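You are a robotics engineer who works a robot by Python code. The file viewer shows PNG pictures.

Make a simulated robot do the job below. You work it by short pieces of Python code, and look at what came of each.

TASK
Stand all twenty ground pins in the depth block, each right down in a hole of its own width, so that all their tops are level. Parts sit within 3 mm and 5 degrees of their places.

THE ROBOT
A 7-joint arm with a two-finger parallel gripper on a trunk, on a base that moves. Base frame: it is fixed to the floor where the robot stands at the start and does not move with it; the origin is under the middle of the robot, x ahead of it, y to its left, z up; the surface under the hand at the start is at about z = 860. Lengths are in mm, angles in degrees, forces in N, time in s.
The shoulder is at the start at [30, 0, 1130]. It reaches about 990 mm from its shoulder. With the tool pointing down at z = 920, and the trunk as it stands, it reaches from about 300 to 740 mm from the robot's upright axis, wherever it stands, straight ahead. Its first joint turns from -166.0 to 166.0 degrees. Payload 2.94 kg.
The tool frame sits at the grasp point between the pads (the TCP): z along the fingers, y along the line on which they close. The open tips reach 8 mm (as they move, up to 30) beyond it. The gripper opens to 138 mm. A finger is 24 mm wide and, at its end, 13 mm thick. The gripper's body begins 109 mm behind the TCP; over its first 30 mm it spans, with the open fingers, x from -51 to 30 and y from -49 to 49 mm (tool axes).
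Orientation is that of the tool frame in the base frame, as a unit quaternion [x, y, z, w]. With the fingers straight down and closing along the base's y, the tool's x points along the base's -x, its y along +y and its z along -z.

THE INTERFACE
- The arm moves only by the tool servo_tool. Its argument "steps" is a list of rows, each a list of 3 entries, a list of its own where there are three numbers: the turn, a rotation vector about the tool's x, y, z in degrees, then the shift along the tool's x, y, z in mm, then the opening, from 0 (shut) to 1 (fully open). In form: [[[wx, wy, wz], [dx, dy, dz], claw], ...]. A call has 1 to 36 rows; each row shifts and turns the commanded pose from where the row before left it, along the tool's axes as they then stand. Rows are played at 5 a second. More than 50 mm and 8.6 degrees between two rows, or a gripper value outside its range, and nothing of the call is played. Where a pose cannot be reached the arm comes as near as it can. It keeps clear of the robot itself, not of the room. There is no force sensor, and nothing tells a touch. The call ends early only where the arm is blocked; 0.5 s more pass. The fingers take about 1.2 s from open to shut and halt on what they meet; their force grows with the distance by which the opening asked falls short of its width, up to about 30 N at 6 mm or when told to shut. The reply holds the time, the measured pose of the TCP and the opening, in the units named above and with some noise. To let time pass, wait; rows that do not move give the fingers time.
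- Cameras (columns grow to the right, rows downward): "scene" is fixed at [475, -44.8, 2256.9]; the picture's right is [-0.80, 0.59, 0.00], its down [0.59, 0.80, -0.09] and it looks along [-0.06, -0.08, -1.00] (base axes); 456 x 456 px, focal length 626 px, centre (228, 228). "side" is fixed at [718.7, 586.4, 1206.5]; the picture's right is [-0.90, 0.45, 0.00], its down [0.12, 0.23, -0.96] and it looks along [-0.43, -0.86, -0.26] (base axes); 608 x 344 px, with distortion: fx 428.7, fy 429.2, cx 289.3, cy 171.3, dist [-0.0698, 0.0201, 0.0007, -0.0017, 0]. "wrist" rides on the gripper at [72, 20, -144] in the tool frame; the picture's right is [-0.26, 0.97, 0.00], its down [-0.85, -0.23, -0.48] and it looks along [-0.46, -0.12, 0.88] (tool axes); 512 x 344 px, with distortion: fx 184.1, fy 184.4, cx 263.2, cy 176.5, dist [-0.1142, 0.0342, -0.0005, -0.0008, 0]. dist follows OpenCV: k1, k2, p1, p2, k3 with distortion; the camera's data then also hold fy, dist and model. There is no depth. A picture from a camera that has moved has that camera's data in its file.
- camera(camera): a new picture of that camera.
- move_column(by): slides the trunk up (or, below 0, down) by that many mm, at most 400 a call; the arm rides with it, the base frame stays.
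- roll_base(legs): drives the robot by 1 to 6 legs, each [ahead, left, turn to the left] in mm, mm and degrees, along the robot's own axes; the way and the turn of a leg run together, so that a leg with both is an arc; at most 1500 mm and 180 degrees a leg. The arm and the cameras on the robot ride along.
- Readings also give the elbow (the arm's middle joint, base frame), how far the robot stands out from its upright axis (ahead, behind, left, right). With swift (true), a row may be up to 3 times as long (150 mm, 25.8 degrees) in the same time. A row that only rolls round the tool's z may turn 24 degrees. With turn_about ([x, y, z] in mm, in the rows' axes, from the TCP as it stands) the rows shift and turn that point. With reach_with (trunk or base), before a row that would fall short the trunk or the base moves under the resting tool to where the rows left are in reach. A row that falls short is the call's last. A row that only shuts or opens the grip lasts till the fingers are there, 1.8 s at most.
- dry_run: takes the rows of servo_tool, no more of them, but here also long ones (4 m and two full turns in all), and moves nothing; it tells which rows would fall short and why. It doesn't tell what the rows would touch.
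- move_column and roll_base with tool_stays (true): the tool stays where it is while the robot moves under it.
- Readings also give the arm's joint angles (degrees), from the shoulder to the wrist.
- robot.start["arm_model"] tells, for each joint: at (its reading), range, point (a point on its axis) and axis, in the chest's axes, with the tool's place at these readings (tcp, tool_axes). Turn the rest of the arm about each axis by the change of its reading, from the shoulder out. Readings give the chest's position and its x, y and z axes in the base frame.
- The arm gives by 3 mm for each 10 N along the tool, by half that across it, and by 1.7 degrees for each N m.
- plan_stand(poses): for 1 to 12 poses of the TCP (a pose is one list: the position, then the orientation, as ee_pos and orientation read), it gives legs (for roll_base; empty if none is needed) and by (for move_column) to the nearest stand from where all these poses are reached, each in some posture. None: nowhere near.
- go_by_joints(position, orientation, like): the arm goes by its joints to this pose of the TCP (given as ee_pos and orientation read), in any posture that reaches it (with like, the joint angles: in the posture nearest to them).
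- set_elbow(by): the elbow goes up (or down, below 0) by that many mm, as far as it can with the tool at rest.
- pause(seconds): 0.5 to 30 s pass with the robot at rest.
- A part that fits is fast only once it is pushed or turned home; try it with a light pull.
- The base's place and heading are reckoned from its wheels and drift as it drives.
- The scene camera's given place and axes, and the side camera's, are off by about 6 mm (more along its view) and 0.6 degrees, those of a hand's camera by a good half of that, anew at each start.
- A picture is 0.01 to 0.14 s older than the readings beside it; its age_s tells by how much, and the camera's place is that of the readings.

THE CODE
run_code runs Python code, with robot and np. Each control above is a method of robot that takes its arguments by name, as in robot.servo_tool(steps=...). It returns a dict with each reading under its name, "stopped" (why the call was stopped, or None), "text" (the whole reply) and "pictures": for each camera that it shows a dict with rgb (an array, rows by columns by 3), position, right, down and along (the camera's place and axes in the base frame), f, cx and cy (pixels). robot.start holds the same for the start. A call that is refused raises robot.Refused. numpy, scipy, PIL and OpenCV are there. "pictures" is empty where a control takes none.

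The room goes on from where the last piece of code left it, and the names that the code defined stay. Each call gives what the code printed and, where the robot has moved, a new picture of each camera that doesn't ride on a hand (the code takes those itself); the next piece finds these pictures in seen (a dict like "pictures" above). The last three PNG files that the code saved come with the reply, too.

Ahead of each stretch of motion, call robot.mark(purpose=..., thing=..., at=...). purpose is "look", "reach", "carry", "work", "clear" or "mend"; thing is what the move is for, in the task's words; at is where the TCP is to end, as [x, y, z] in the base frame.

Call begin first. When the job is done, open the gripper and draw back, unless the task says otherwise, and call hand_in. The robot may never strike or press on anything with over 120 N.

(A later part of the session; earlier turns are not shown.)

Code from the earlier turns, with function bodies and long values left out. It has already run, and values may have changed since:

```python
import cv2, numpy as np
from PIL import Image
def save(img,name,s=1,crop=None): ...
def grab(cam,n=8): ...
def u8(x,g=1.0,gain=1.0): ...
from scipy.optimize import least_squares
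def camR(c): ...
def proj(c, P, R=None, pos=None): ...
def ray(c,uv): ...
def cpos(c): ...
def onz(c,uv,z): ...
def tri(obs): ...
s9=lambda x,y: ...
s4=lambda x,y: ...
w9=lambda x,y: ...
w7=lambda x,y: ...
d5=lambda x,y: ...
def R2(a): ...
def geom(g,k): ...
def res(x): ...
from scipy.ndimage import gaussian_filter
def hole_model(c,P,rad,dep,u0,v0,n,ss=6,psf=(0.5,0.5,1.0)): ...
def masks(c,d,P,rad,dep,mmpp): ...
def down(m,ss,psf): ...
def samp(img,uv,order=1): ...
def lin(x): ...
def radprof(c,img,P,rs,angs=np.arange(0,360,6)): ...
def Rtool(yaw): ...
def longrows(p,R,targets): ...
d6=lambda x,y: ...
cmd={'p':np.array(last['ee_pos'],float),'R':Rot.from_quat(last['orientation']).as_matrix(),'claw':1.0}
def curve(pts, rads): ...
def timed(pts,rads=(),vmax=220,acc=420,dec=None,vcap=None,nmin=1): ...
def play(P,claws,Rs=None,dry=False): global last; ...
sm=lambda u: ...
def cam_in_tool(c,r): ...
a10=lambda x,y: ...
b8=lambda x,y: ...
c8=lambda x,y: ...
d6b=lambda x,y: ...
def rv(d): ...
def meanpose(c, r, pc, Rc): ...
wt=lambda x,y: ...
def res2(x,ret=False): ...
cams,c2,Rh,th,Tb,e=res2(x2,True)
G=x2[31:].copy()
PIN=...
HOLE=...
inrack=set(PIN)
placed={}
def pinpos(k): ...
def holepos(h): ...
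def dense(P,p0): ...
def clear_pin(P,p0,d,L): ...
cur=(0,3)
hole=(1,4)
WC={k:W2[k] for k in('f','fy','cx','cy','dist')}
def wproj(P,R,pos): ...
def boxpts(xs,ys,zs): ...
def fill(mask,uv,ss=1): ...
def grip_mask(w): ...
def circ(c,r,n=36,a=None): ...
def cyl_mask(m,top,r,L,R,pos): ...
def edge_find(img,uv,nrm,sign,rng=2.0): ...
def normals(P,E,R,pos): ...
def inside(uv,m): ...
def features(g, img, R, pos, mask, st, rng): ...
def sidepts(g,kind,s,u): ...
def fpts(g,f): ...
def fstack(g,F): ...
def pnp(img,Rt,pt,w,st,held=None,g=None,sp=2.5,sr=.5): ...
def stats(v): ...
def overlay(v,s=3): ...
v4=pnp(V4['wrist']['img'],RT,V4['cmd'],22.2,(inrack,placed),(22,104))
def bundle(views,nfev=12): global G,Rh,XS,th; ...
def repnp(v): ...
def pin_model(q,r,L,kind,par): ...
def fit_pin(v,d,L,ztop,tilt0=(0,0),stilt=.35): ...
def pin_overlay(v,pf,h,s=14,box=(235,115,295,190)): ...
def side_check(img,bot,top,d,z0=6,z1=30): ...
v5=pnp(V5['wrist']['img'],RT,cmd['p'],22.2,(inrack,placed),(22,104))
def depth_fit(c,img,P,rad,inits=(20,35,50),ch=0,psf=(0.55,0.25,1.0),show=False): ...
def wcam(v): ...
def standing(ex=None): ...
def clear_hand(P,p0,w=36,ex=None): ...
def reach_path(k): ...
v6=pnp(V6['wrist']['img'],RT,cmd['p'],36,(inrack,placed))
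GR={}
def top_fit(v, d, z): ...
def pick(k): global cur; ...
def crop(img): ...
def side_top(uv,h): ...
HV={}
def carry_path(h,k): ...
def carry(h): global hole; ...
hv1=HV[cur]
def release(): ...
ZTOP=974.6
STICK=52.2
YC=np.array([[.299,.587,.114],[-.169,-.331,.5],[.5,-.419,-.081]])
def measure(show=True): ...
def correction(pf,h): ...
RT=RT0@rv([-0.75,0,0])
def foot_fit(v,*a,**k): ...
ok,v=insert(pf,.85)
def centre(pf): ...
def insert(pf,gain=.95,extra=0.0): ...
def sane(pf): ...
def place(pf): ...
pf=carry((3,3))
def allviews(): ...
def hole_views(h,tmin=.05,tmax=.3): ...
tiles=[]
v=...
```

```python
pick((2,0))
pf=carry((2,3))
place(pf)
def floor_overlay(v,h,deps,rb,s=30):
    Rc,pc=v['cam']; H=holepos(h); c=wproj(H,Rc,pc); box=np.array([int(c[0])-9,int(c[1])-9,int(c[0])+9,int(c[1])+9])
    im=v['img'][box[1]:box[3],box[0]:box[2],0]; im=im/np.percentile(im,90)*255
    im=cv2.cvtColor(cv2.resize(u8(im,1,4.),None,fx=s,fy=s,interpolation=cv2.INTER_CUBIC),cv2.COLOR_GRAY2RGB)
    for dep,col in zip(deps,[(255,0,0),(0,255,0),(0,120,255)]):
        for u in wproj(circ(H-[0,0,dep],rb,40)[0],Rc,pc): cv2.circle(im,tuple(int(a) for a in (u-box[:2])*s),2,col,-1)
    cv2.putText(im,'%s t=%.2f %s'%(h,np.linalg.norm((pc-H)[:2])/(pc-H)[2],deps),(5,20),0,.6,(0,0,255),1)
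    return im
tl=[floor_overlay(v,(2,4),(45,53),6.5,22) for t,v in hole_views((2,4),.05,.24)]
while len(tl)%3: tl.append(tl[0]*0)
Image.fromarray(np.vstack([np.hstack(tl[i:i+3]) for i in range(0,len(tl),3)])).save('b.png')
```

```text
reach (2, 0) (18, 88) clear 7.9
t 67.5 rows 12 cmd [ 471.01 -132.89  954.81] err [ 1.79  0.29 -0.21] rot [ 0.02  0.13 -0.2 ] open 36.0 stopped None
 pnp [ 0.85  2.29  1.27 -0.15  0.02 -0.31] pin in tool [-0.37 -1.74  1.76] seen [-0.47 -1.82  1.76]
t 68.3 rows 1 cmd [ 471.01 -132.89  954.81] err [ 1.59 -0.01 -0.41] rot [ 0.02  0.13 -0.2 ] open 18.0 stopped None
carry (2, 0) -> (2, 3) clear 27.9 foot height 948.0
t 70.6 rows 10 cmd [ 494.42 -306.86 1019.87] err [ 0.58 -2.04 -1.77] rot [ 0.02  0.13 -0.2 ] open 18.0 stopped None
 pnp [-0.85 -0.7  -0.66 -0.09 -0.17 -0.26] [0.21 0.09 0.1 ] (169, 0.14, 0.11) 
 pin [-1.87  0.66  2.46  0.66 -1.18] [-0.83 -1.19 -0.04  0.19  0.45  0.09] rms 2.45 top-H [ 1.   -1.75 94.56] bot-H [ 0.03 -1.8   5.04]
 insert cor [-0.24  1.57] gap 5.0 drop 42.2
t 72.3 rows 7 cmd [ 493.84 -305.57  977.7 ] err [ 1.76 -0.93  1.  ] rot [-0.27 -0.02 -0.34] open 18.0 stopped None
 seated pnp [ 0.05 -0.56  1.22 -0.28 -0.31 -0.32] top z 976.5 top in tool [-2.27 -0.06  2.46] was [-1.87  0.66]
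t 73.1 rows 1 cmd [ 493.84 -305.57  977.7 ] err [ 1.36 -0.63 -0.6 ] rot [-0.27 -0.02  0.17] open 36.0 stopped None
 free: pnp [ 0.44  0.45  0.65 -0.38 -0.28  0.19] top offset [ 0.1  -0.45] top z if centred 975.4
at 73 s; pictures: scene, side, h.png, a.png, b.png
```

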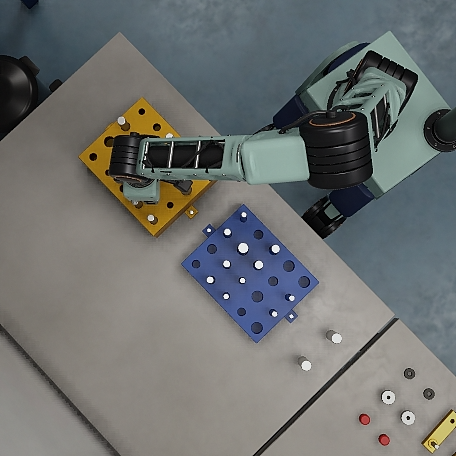

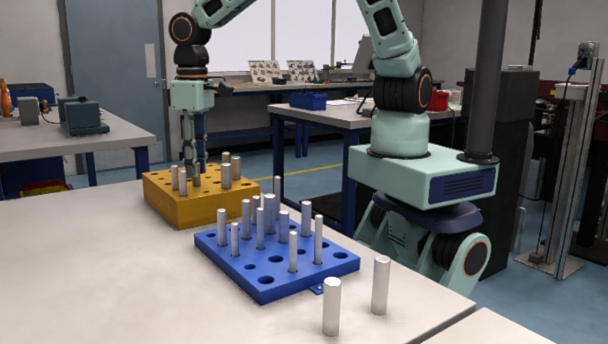

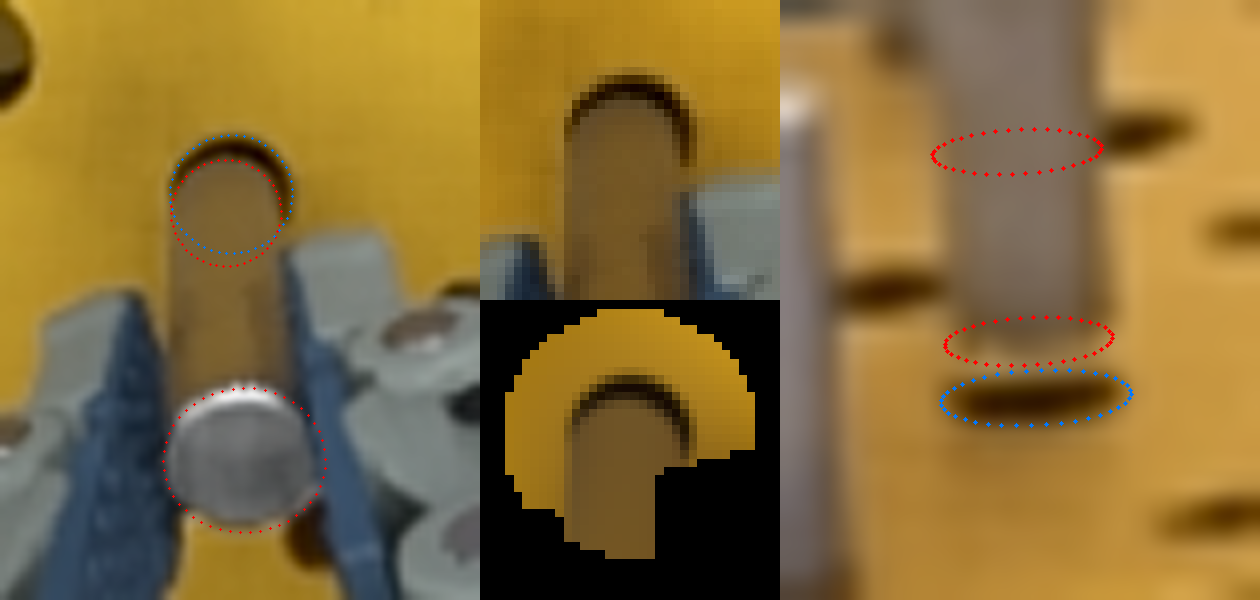

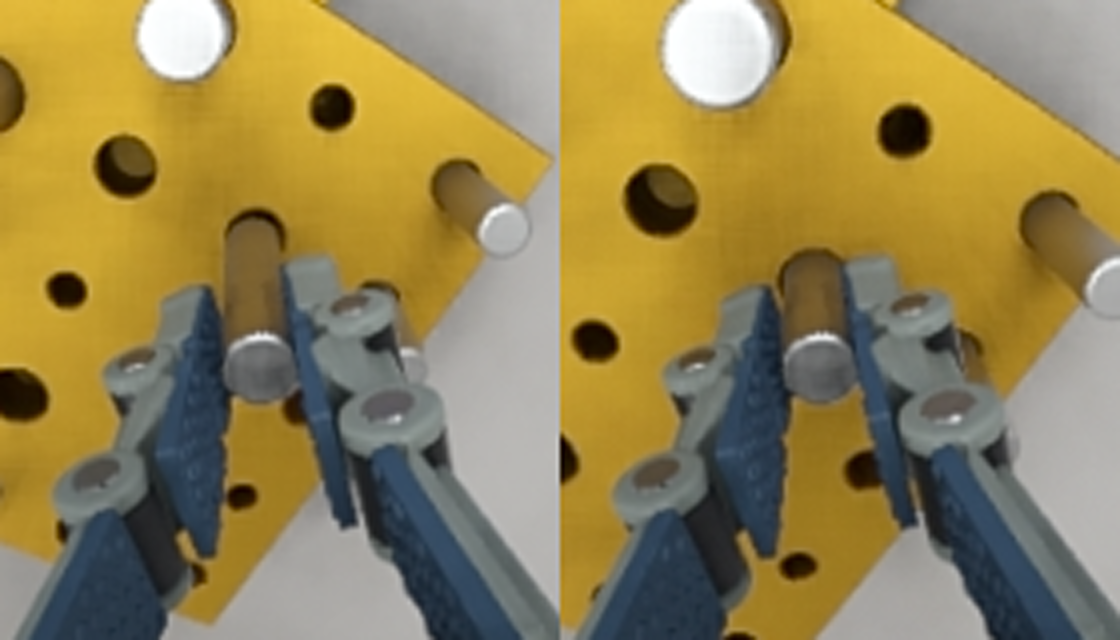

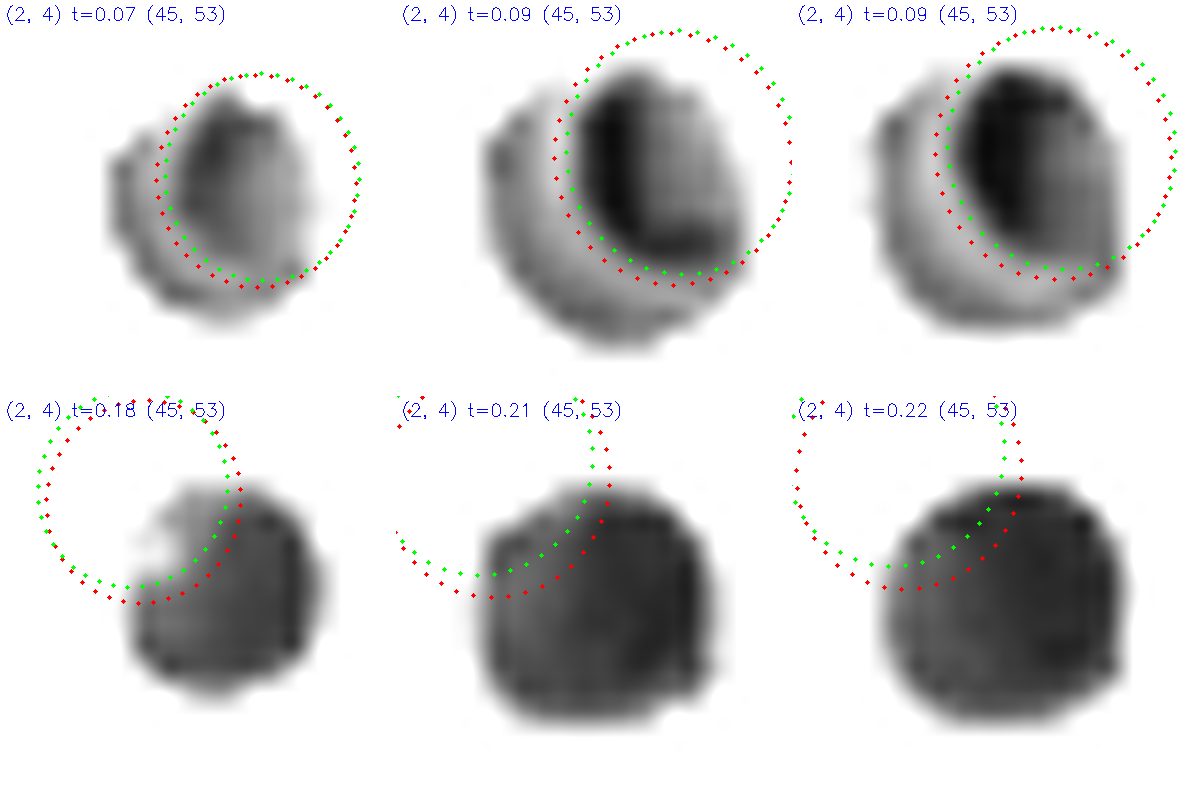

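```python
def floor_overlay(v,h,deps,rb,gain=4.):
    Rc,pc=v['cam']; H=holepos(h); c=wproj(H,Rc,pc); n=int(HOLE[h][0]/2+3); box=np.array([int(c[0])-n,int(c[1])-n,int(c[0])+n,int(c[1])+n]); s=360/(2*n)
    im=v['img'][box[1]:box[3],box[0]:box[2],0]; im=im/np.percentile(im,90)*255
    im=cv2.cvtColor(cv2.resize(u8(im,1,gain),(360,360),interpolation=cv2.INTER_CUBIC),cv2.COLOR_GRAY2RGB)
    for dep,col in zip(deps,[(255,0,0),(0,255,0),(0,120,255)]):
        for u in wproj(circ(H-[0,0,dep],rb,40)[0],Rc,pc): cv2.circle(im,tuple(int(a) for a in (u-box[:2])*s),2,col,-1)
    cv2.putText(im,'%s t=%.2f %s'%(h,np.linalg.norm((pc-H)[:2])/(pc-H)[2],deps),(5,20),0,.6,(0,0,255),1)
    return im
tl=[]
for h,n in[((1,2),3),((0,3),2),((0,4),2),((1,3),2),((2,3),1),((0,1),1),((0,0),1)]:
    dep=(HOLE[h][1] or 48)-3
    for t,v in sorted(hole_views(h,.05,.3),key=lambda a:a[0])[:n]: tl.append(floor_overlay(v,h,(dep-8,dep,dep+8),HOLE[h][0]/2+.5,3. if HOLE[h][0]>12 else 4.))
while len(tl)%4: tl.append(tl[0]*0)
Image.fromarray(np.vstack([np.hstack(tl[i:i+4]) for i in range(0,len(tl),4)])).save('b.png')
```

```text
at 73 s; pictures: b.png
```

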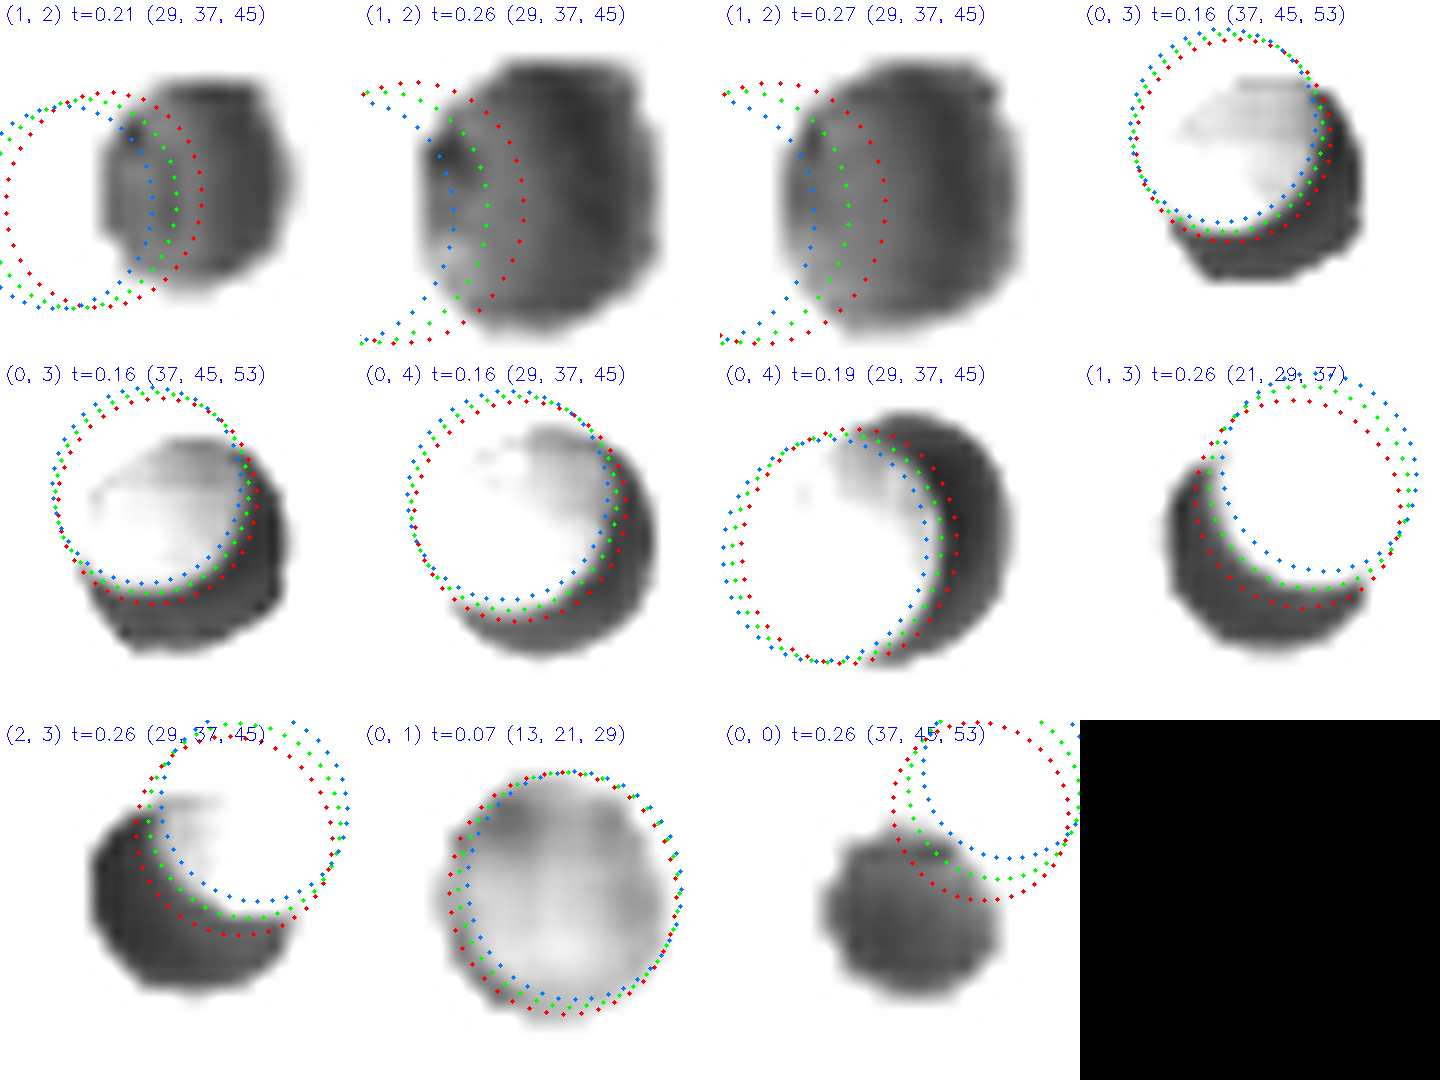

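```python
HOLE[(2,4)]=(12,56); HOLE[(0,0)]=(12,48)
def carry(h):
    global hole
    hole=h; k=cur; d,L=PIN[k]; assert HOLE[h]==(d,L-48) and h not in placed
    P,hov,c,zb=carry_path(h,k); ch=clear_hand(P,cmd['p'],d); print('carry',k,'->',h,'clear %.1f hand %.1f'%(c,ch),'foot height',zb); assert c>12 and ch>4
    robot.mark(purpose='carry',thing='%d mm ground pin, about %d long, to its hole in the depth block'%(d,L+1),at=[float(hov[0]),float(hov[1]),976.])
    r=play(P,0.0); assert r['stopped'] is None
    return measure()
OFFH=np.array([-0.2,0.1,0.3])
pick((0,0))
save(u8(GR[cur]['side']['img']),'si.png',9,(140,135,270,210))
pf=carry((2,4))
```

```text
reach (0, 0) (12, 104) clear 8.2
t 75.7 rows 11 cmd [ 375.9  -145.69  970.82] err [ 1.5  -0.31 -0.92] rot [-0.27 -0.02  0.17] open 36.0 stopped None
 pnp [-0.33  0.9   0.42 -0.48 -0.37  0.06] pin in tool [-0.46  0.09  0.92] seen [-0.43 -0.02  0.92]
t 76.7 rows 1 cmd [ 375.9  -145.69  970.82] err [ 1.5  -0.21 -0.92] rot [-0.27 -0.02  0.17] open 12.2 stopped None
carry (0, 0) -> (2, 4) clear 21.3 hand 18.6 foot height 948.0
t 79.2 rows 10 cmd [ 488.01 -258.92 1035.04] err [ 0.99 -0.78  0.16] rot [-0.2  -0.17  0.16] open 12.2 stopped None
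 pnp [ 1.47 -0.57  0.53 -0.19 -0.35  0.09] [0.21 0.1  0.1 ] (142, 0.09, 0.1) 
 pin [-1.01  0.21  1.62  0.54 -0.54] [-0.02 -0.8   0.22  0.02  0.44  0.1 ] rms 2.47 top-H [  2.13  -0.91 111.74] bot-H [ 2.2  -0.37  6.23]
at 79 s; pictures: scene, side, si.png, h.png
```

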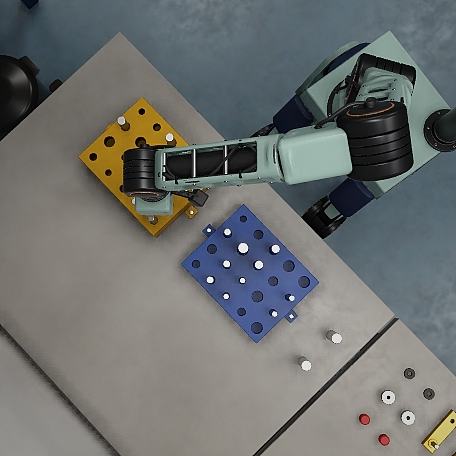

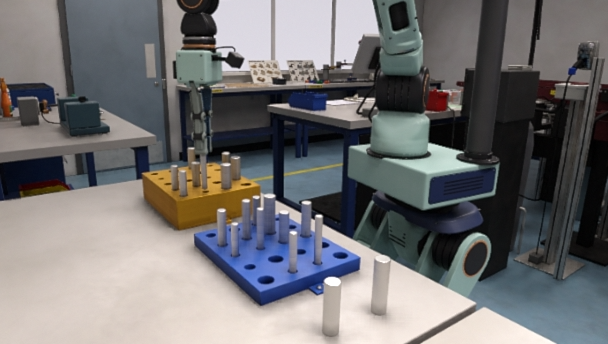

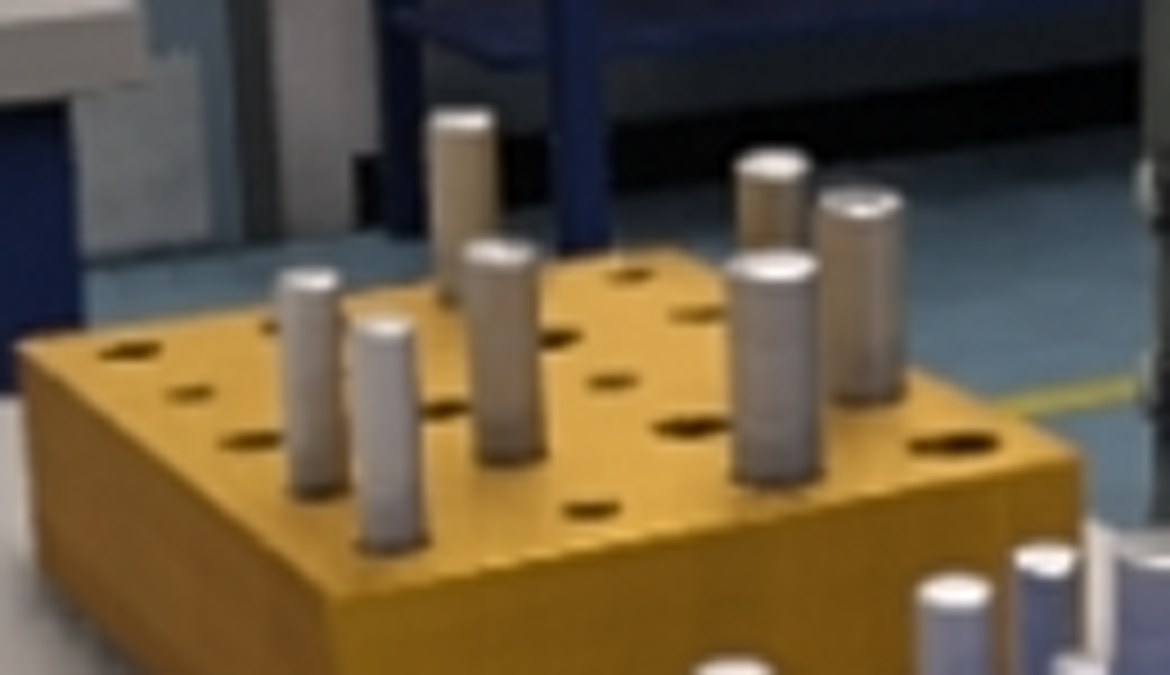

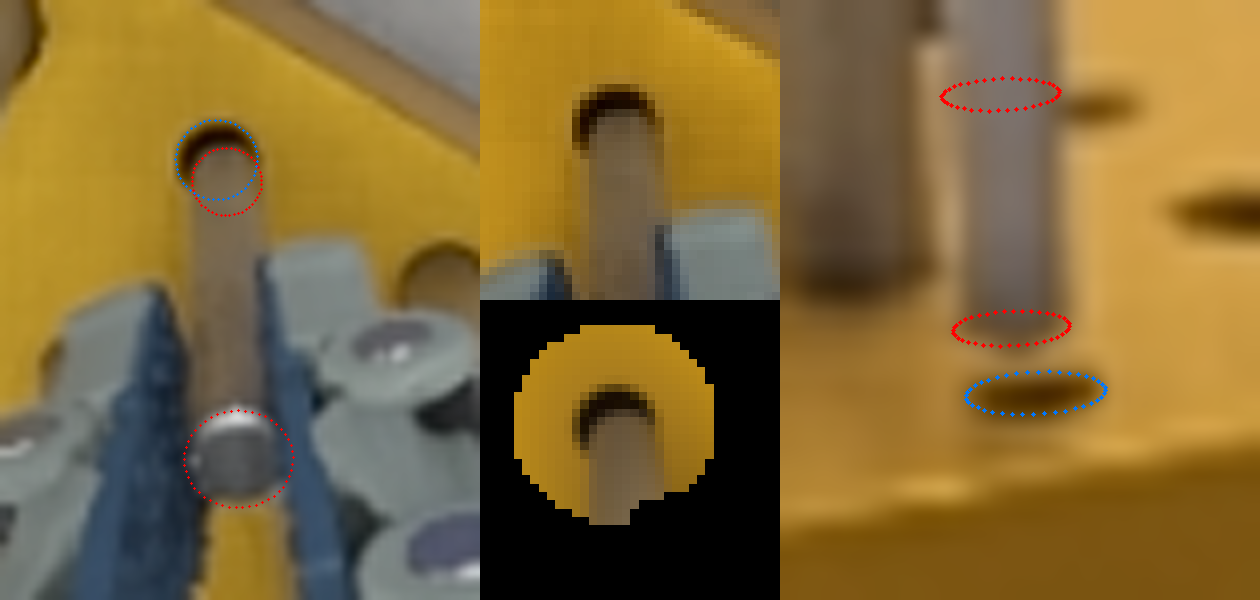

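```python
for h,uv in[((3,3),(309,280)),((2,3),(502,251))]: print(h,side_top(np.array([140+uv[0]/9,135+uv[1]/9]),h))
def correction(pf,h):
    H=holepos(h); dep=pf['L']-STICK
    ref=pf['bot']+(pf['top']-pf['bot'])*(0.1*dep/pf['L'])+RT@[0.25 if pf['d']<20 else 0,0,0]
    return np.r_[(H-ref)[:2],0],pf['bot'][2]-H[2],dep
def place(pf):
    assert sane(pf),'fit'
    c,gap,_=correction(pf,hole)
    if np.linalg.norm(c)>(2.5 if gap>4.5 else 2.0):
        pf=centre(pf); assert sane(pf) and np.linalg.norm(correction(pf,hole)[0])<2,'centre'
    ok,v=insert(pf)
    save(np.hstack([crop(HV[cur]['v']['img']),crop(v['img'])]),'a.png',4)
    assert ok,'seat'
    release()
place(pf)
pick((1,4))
save(u8(GR[cur]['side']['img']),'si.png',9,(140,135,270,210))
pf=carry((0,0))
```

```text
(3, 3) (np.float64(973.5999999999785), array([-0.19, -0.01]))
(2, 3) (np.float64(973.9499999999782), array([-0.11,  0.  ]))
 insert cor [-1.61  0.12] gap 6.2 drop 59.4
t 81.0 rows 8 cmd [ 486.99 -259.03  975.68] err [ 0.91 -0.97  0.32] rot [-0.02  0.02  0.17] open 12.2 stopped None
 seated pnp [-0.24 -0.38  0.9  -0.21 -0.49  0.1 ] top z 975.0 top in tool [-0.37  0.07  1.62] was [-1.01  0.21]
t 81.8 rows 1 cmd [ 486.99 -259.03  975.68] err [ 0.71 -0.97  0.22] rot [-0.02  0.02  0.17] open 36.1 stopped None
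 free: pnp [-0.09 -0.43  0.73 -0.18 -0.31  0.08] top offset [ 0.77 -0.04] top z if centred 975.7
reach (1, 4) (12, 96) clear 5.7
t 85.1 rows 14 cmd [398.01  50.94 962.84] err [ 1.19 -1.24 -2.04] rot [-0.17 -0.06  0.17] open 36.1 stopped None
 pnp [ 1.23 -0.   -0.78 -0.41 -0.04  0.03] pin in tool [ 1.33 -0.12 -0.28] seen [ 0.37  0.47 -0.28]
t 85.8 rows 1 cmd [398.01  50.94 962.84] err [ 1.19 -1.34 -2.24] rot [-0.17 -0.06  0.17] open 12.1 stopped None
carry (1, 4) -> (0, 0) clear 15.6 hand 16.3 foot height 990.0
t 91.0 rows 19 cmd [ 419.12 -462.41 1025.83] err [ 0.58 -0.89 -0.13] rot [-0.17 -0.06  0.17] open 12.1 stopped None
 pnp [-0.91  1.68  0.94 -0.83 -0.11  0.06] [0.17 0.14 0.23] (231, 0.08, 0.15) 
 pin [-0.44 -0.17  0.42  1.05 -0.11] [ 1.34 -0.36  0.11  0.19  0.44  0.1 ] rms 2.58 top-H [ -0.33   0.81 104.14] bot-H [-0.92  1.34  6.63]
at 91 s; pictures: scene, side, a.png, si.png, h.png
```

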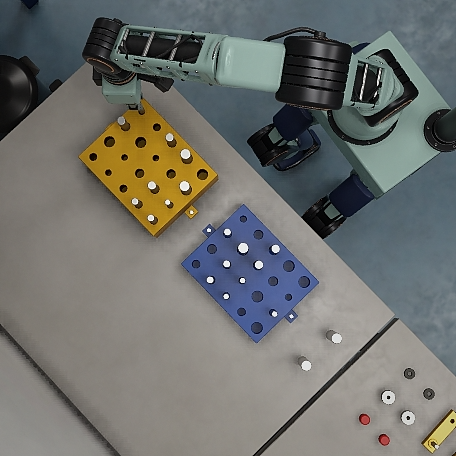

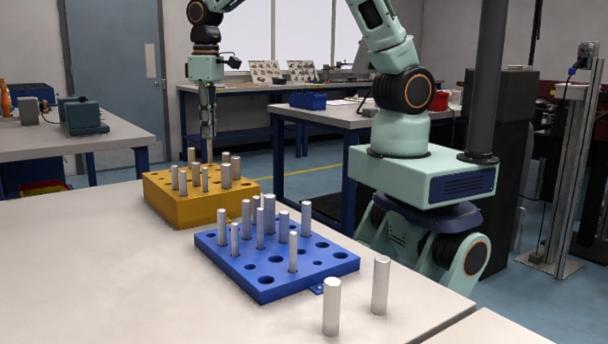

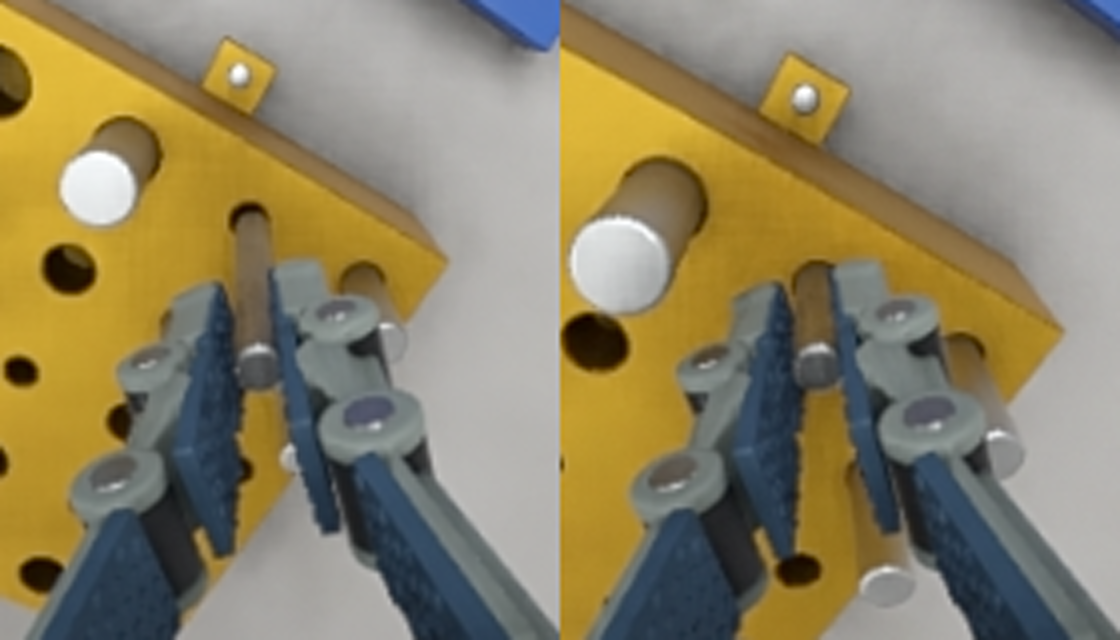

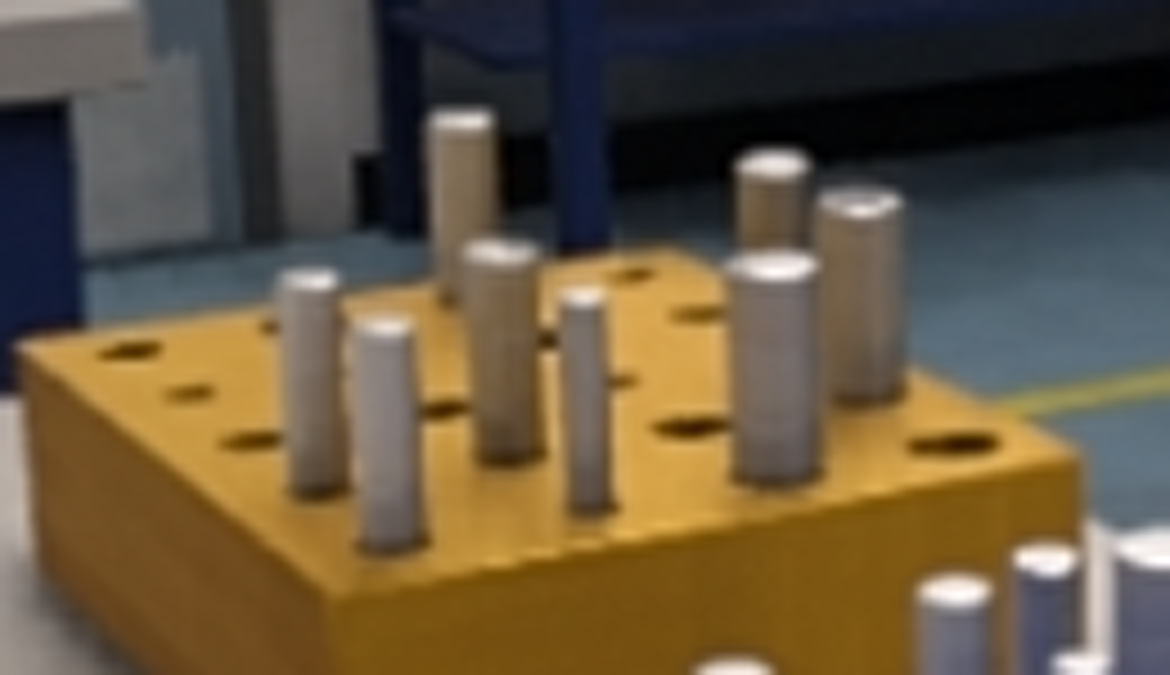

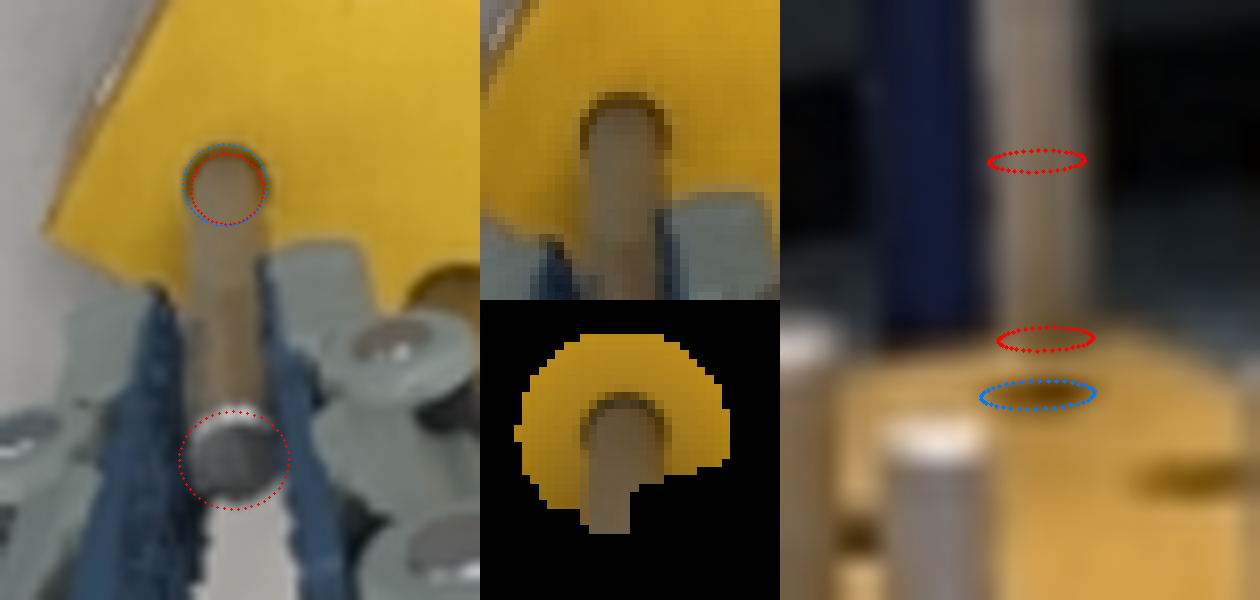

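```python
print(side_top(np.array([140+582/9,135+296/9]),(2,4)))
place(pf)
pick((1,1))
save(u8(GR[cur]['side']['img']),'si.png',9,(140,135,270,210))
pf=carry((0,4))
```

```text
(np.float64(973.6499999999785), array([0.08, 0.  ]))
 insert cor [ 0.85 -1.05] gap 6.6 drop 51.8
t 92.9 rows 8 cmd [ 419.61 -462.79  974.07] err [ 1.89 -0.41  0.33] rot [-0.38  0.02  0.02] open 12.1 stopped None
 seated pnp [-0.09  0.29  0.27 -0.61 -0.22  0.06] top z 973.9 top in tool [-0.28 -0.06  0.42] was [-0.44 -0.17]
t 93.5 rows 1 cmd [ 419.61 -462.79  974.07] err [ 1.89 -0.11 -0.27] rot [-0.38  0.02  0.02] open 36.0 stopped None
 free: pnp [ 0.59  1.08  1.05 -0.84 -0.08  0.1 ] top offset [0.37 0.2 ] top z if centred 974.7
reach (1, 1) (22, 88) clear 6.4
t 97.2 rows 16 cmd [417.14 -91.64 954.85] err [ 3.76 -2.76  1.35] rot [ 0.09 -0.02  0.02] open 36.0 stopped None
 pnp [ 2.64 -0.82  1.6  -0.01  0.11  0.02] pin in tool [ 2.94 -0.33  2.1 ] seen [ 1.76 -0.24  2.1 ]
t 97.9 rows 1 cmd [417.14 -91.64 954.85] err [ 3.66 -2.86  1.25] rot [ 0.2  -0.06  0.02] open 21.9 stopped None
carry (1, 1) -> (0, 4) clear 15.3 hand 9.8 foot height 960.0
t 100.6 rows 11 cmd [ 394.29 -272.83 1020.22] err [ 1.11 -1.47 -0.52] rot [ 0.09 -0.02  0.02] open 21.9 stopped None
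 pnp [ 1.64 -0.26  0.19 -0.27 -0.01 -0.02] [0.16 0.12 0.15] (57, 0.0, 0.11) 
 pin [ 1.46  0.8   2.8   0.46 -1.33] [ 2.17 -1.28  0.25  0.14  0.43  0.11] rms 2.82 top-H [ 2.05  0.19 95.39] bot-H [ 0.95 -0.53  5.87]
at 101 s; pictures: scene, side, a.png, si.png, h.png
```

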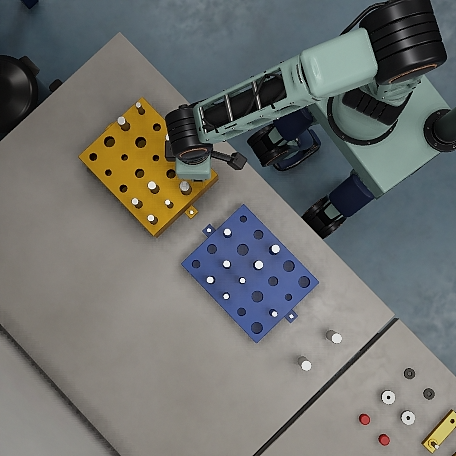

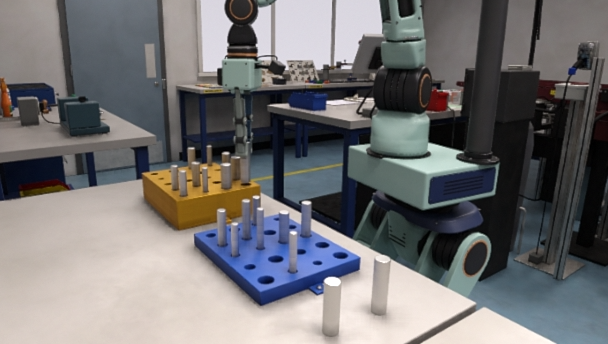

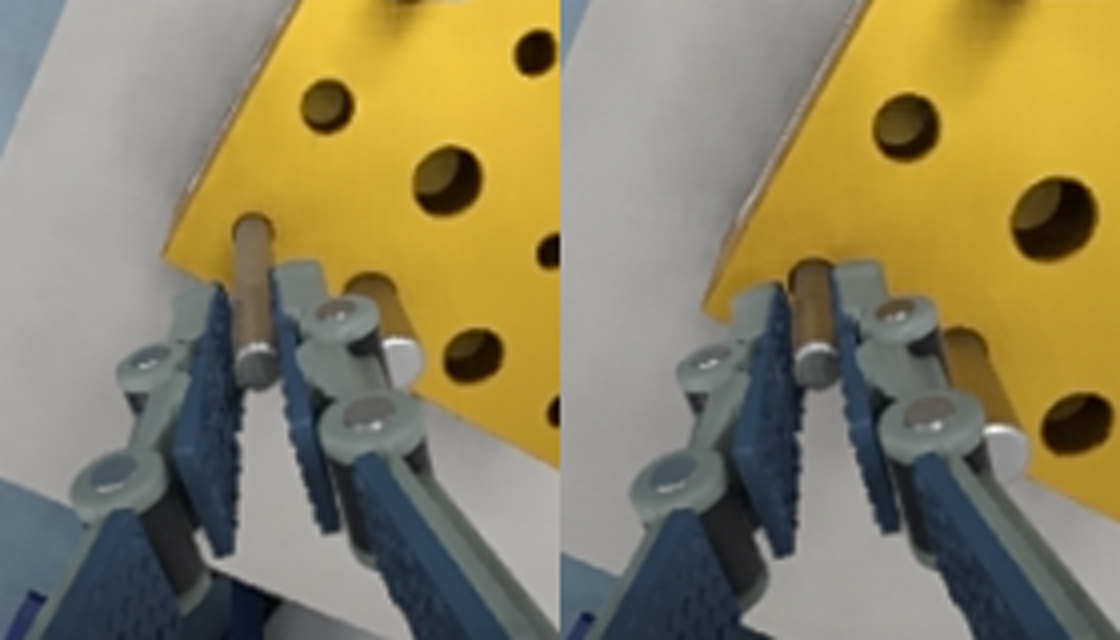

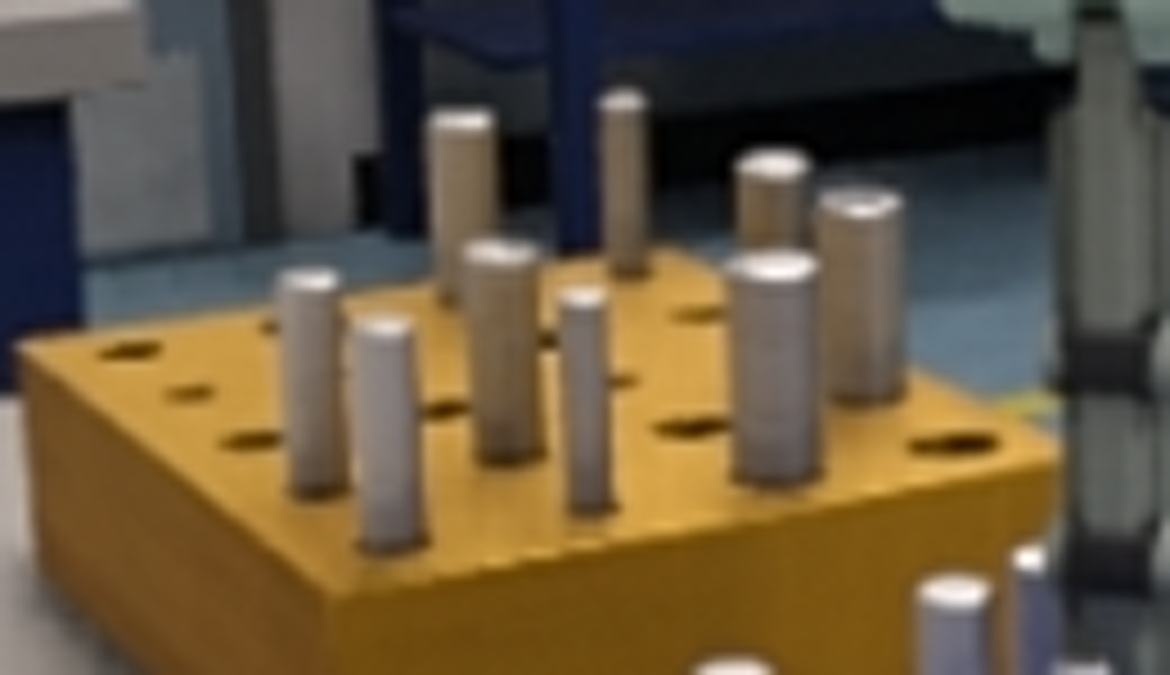

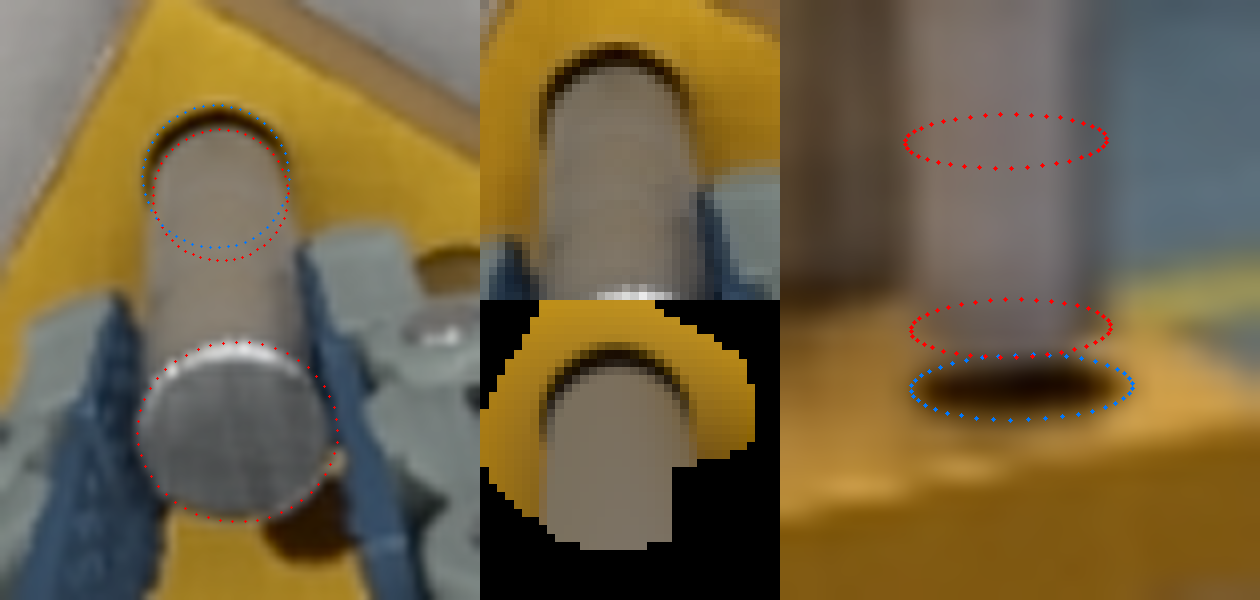

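```python
print(side_top(np.array([140+623/9,135+100/9]),(0,0)))
def foot_fit(v,d,L,ztop,h,top=None,hsig=.3):
    r=d/2; ss=3; img=v['img'].astype(np.float64); Rc,pc=v['cam']; H=holepos(h)
    if top is None: top=top_fit(v,d,ztop)
    c0=wproj(np.array([0,0,ztop+L]),Rh,th); u0,v0=int(c0[0])-17,int(c0[1])-17; n=36
    uu,vv=np.meshgrid(u0+(np.arange(n*ss)+.5)/ss,v0+(np.arange(n*ss)+.5)/ss)
    dt=ray(dict(WC,R=Rh,pos=th),np.stack([uu,vv],-1)); dw=dt@(Rc@Rh.T).T
    slope=dt[...,:2]/dt[...,2:]; onb=pc[:2]+dw[...,:2]*((H[2]-pc[2])/dw[...,2])[...,None]
    mm=(pc[2]-H[2])/WC['f']*1.04/ss
    loc=(onb-G[:2])@R2(G[2]); pool=lambda m:m.reshape(n,ss,n,ss,*m.shape[2:]).mean((1,3))
    m=np.zeros((344,512),np.uint8)
    for s in(-1,1): fill(m,wproj(boxpts((-12,12),(s*(d/2-.5),s*(d/2+14)),(30,-20)),Rh,th))
    fill(m,wproj(circ(top+[0,0,1],r+.5)[0],Rh,th))
    for hh in v['st'][1]: cyl_mask(m,holepos(hh)+[0,0,STICK],HOLE[hh][0]/2+.5,STICK,Rc,pc)
    m=cv2.dilate(m,np.ones((5,5),np.uint8))[v0:v0+n,u0:u0+n]==0
    rr=np.linalg.norm(onb-H[:2],axis=-1); 
    valid=m&(pool(((np.abs(loc[...,0])<G[5]-3)&(np.abs(loc[...,1])<G[6]-3)&(rr<r+12))*1.)>.99)
    data=img[v0:v0+n,u0:u0+n]; data=data/np.percentile(data[valid][:,0],90)*180; dl=lin(data)
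    wt=1/np.maximum(gaussian_filter(dl,(.7,.7,0)),.01)**.55
    X=(onb-H[:2])/15; ybasis=[np.ones_like(rr),X[...,0],X[...,1],X[...,0]**2,X[...,1]**2,X[...,0]*X[...,1]]
    gam=lambda x:np.maximum(x,1e-4)**(1/2.2)*255
    def ycc(x):
        y=x@YC.T; y[...,1:]=gaussian_filter(y[...,1:],(.8,.8,0)); return y
    dy=ycc(data)
    def f(x,ret=False):
        foot=x[:2]; k=(foot-top[:2])/L
        A=th[:2]-slope*th[2]-(top[:2]-k*ztop); B=slope-k
        z=np.clip(-(A*B).sum(-1)/(B*B).sum(-1),ztop+1,ztop+L-1); e=A+B*z[...,None]; dist=np.linalg.norm(e,axis=-1)
        mp=np.clip((r-dist)/mm+.5,0,1); mh=np.clip((r+1.2-np.linalg.norm(onb-H[:2]-x[2:4],axis=-1))/mm+.5,0,1)
        s=np.clip((A[...,0]*B[...,1]-A[...,1]*B[...,0])/np.linalg.norm(B,axis=-1)/r,-1.1,1.1); al=(vv-v0-n/2)/15
        bs=[b*(1-mp)*(1-mh) for b in ybasis]+[mp*b for b in(1,s,s*s,s**3,al,al*s)]+[(1-mp)*mh]
        Bm=pool(gaussian_filter(np.stack(bs,-1),(x[4]*ss,x[4]*ss,0),mode='nearest')); Bv=Bm[valid]; mod=np.zeros_like(dl)
        for c in range(3):
            w=wt[...,c][valid]; reg=np.diag([0]+[.02]*5+[0]+[.02]*5+[60.]); tg=np.zeros(13); tg[-1]=60*[.006,.003,.0005][c]
            co=np.linalg.lstsq(np.vstack([Bv*w[:,None],reg]),np.r_[dl[...,c][valid]*w,tg],rcond=None)[0]; mod[...,c]=Bm@co
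        g=gam(mod); g=g+x[5]*(g-gaussian_filter(g,(1,1,0)))
        if ret: return np.hstack([data,np.where(valid[...,None],g,0)])
        g=np.where(valid[...,None],g,data)
        return np.r_[(ycc(g)-dy)[valid].ravel()/12,x[2:4]/hsig,(x[4]-.45)/.05,(x[5]-.1)/.05,(foot-top[:2]-[.7,-1])/2]
    best=min(([top[0]+a,b,0,0,.45,.1] for a in(-2,-1,0,1,2,3) for b in(-2.5,-1.5,-.5,.5,1.5)),key=lambda x:(f(np.array(x))**2).sum())
    s=least_squares(f,best,x_scale=[1,1,1,1,.1,.1],max_nfev=20); x=s.x
    bott=np.r_[x[:2],ztop+L]; tl=np.degrees((x[:2]-top[:2])/L); sh=np.r_[x[2:4],0]
    return dict(q=np.r_[top,tl],x=x,bott=bott,top=v['pt']+v['Rt']@top-sh,bot=v['pt']+v['Rt']@bott-sh,d=d,L=L,F=[],rms=np.sqrt(np.mean(s.fun**2))*12,pic=f(x,True))
pf=measure()
place(pf)
pick((2,1))
save(u8(GR[cur]['side']['img']),'si.png',9,(140,135,270,210))
pf=carry((3,0))
```

```text
(np.float64(973.7499999999784), array([-0.1,  0. ]))
 pnp [ 1.65 -0.25  0.19 -0.27 -0.01 -0.02] [0.16 0.12 0.15] (57, -0.0, 0.11) 
 pin [ 1.33  0.7   2.8   0.54 -1.27] [ 2.18 -1.28  0.27  0.14  0.43  0.11] rms 2.81 top-H [ 2.09  0.04 95.4 ] bot-H [ 0.93 -0.52  5.88]
 insert cor [-0.6   0.42] gap 5.9 drop 43.0
t 102.2 rows 7 cmd [ 394.35 -272.51  977.21] err [ 1.65 -2.39 -0.01] rot [-0.09 -0.2   0.06] open 21.9 stopped None
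 seated pnp [ 0.19 -0.35  1.73 -0.37 -0.3   0.  ] top z 976.1 top in tool [1.23 0.   2.8 ] was [1.33 0.7 ]
t 102.8 rows 1 cmd [ 394.35 -272.51  977.21] err [ 1.75 -0.19  0.69] rot [-0.2  -0.17  0.06] open 35.8 stopped None
 free: pnp [-0.08  0.89  1.09 -0.52 -0.35  0.06] top offset [0.44 0.26] top z if centred 974.7
reach (2, 1) (15, 88) clear 4.8
t 105.7 rows 12 cmd [464.69 -85.23 954.85] err [-0.39  0.63  0.95] rot [ 0.09 -0.02  0.17] open 36.6 stopped None
 pnp [-0.93  1.5   1.46 -0.2   0.11  0.08] pin in tool [-1.3  -0.04  1.96] seen [-2.22  0.22  1.96]
t 106.4 rows 1 cmd [464.69 -85.23 954.85] err [0.11 0.23 0.85] rot [ 0.09 -0.02  0.17] open 15.1 stopped None
carry (2, 1) -> (3, 0) clear 16.1 hand 10.7 foot height 990.0
t 110.1 rows 16 cmd [ 560.29 -441.98 1020.07] err [ 1.41 -0.22 -0.07] rot [0.12 0.09 0.17] open 15.1 stopped None
 pnp [ 0.29  0.78  0.66 -0.12 -0.2   0.14] [0.21 0.23 0.23] (191, 0.18, 0.14) 
 pin [-1.57  0.06  2.66  0.5  -0.62] [-0.79 -0.9  -0.01  0.23  0.42  0.11] rms 2.53 top-H [ 0.55  0.55 95.87] bot-H [0.37 0.99 6.36]
at 110 s; pictures: scene, side, a.png, si.png, h.png
```

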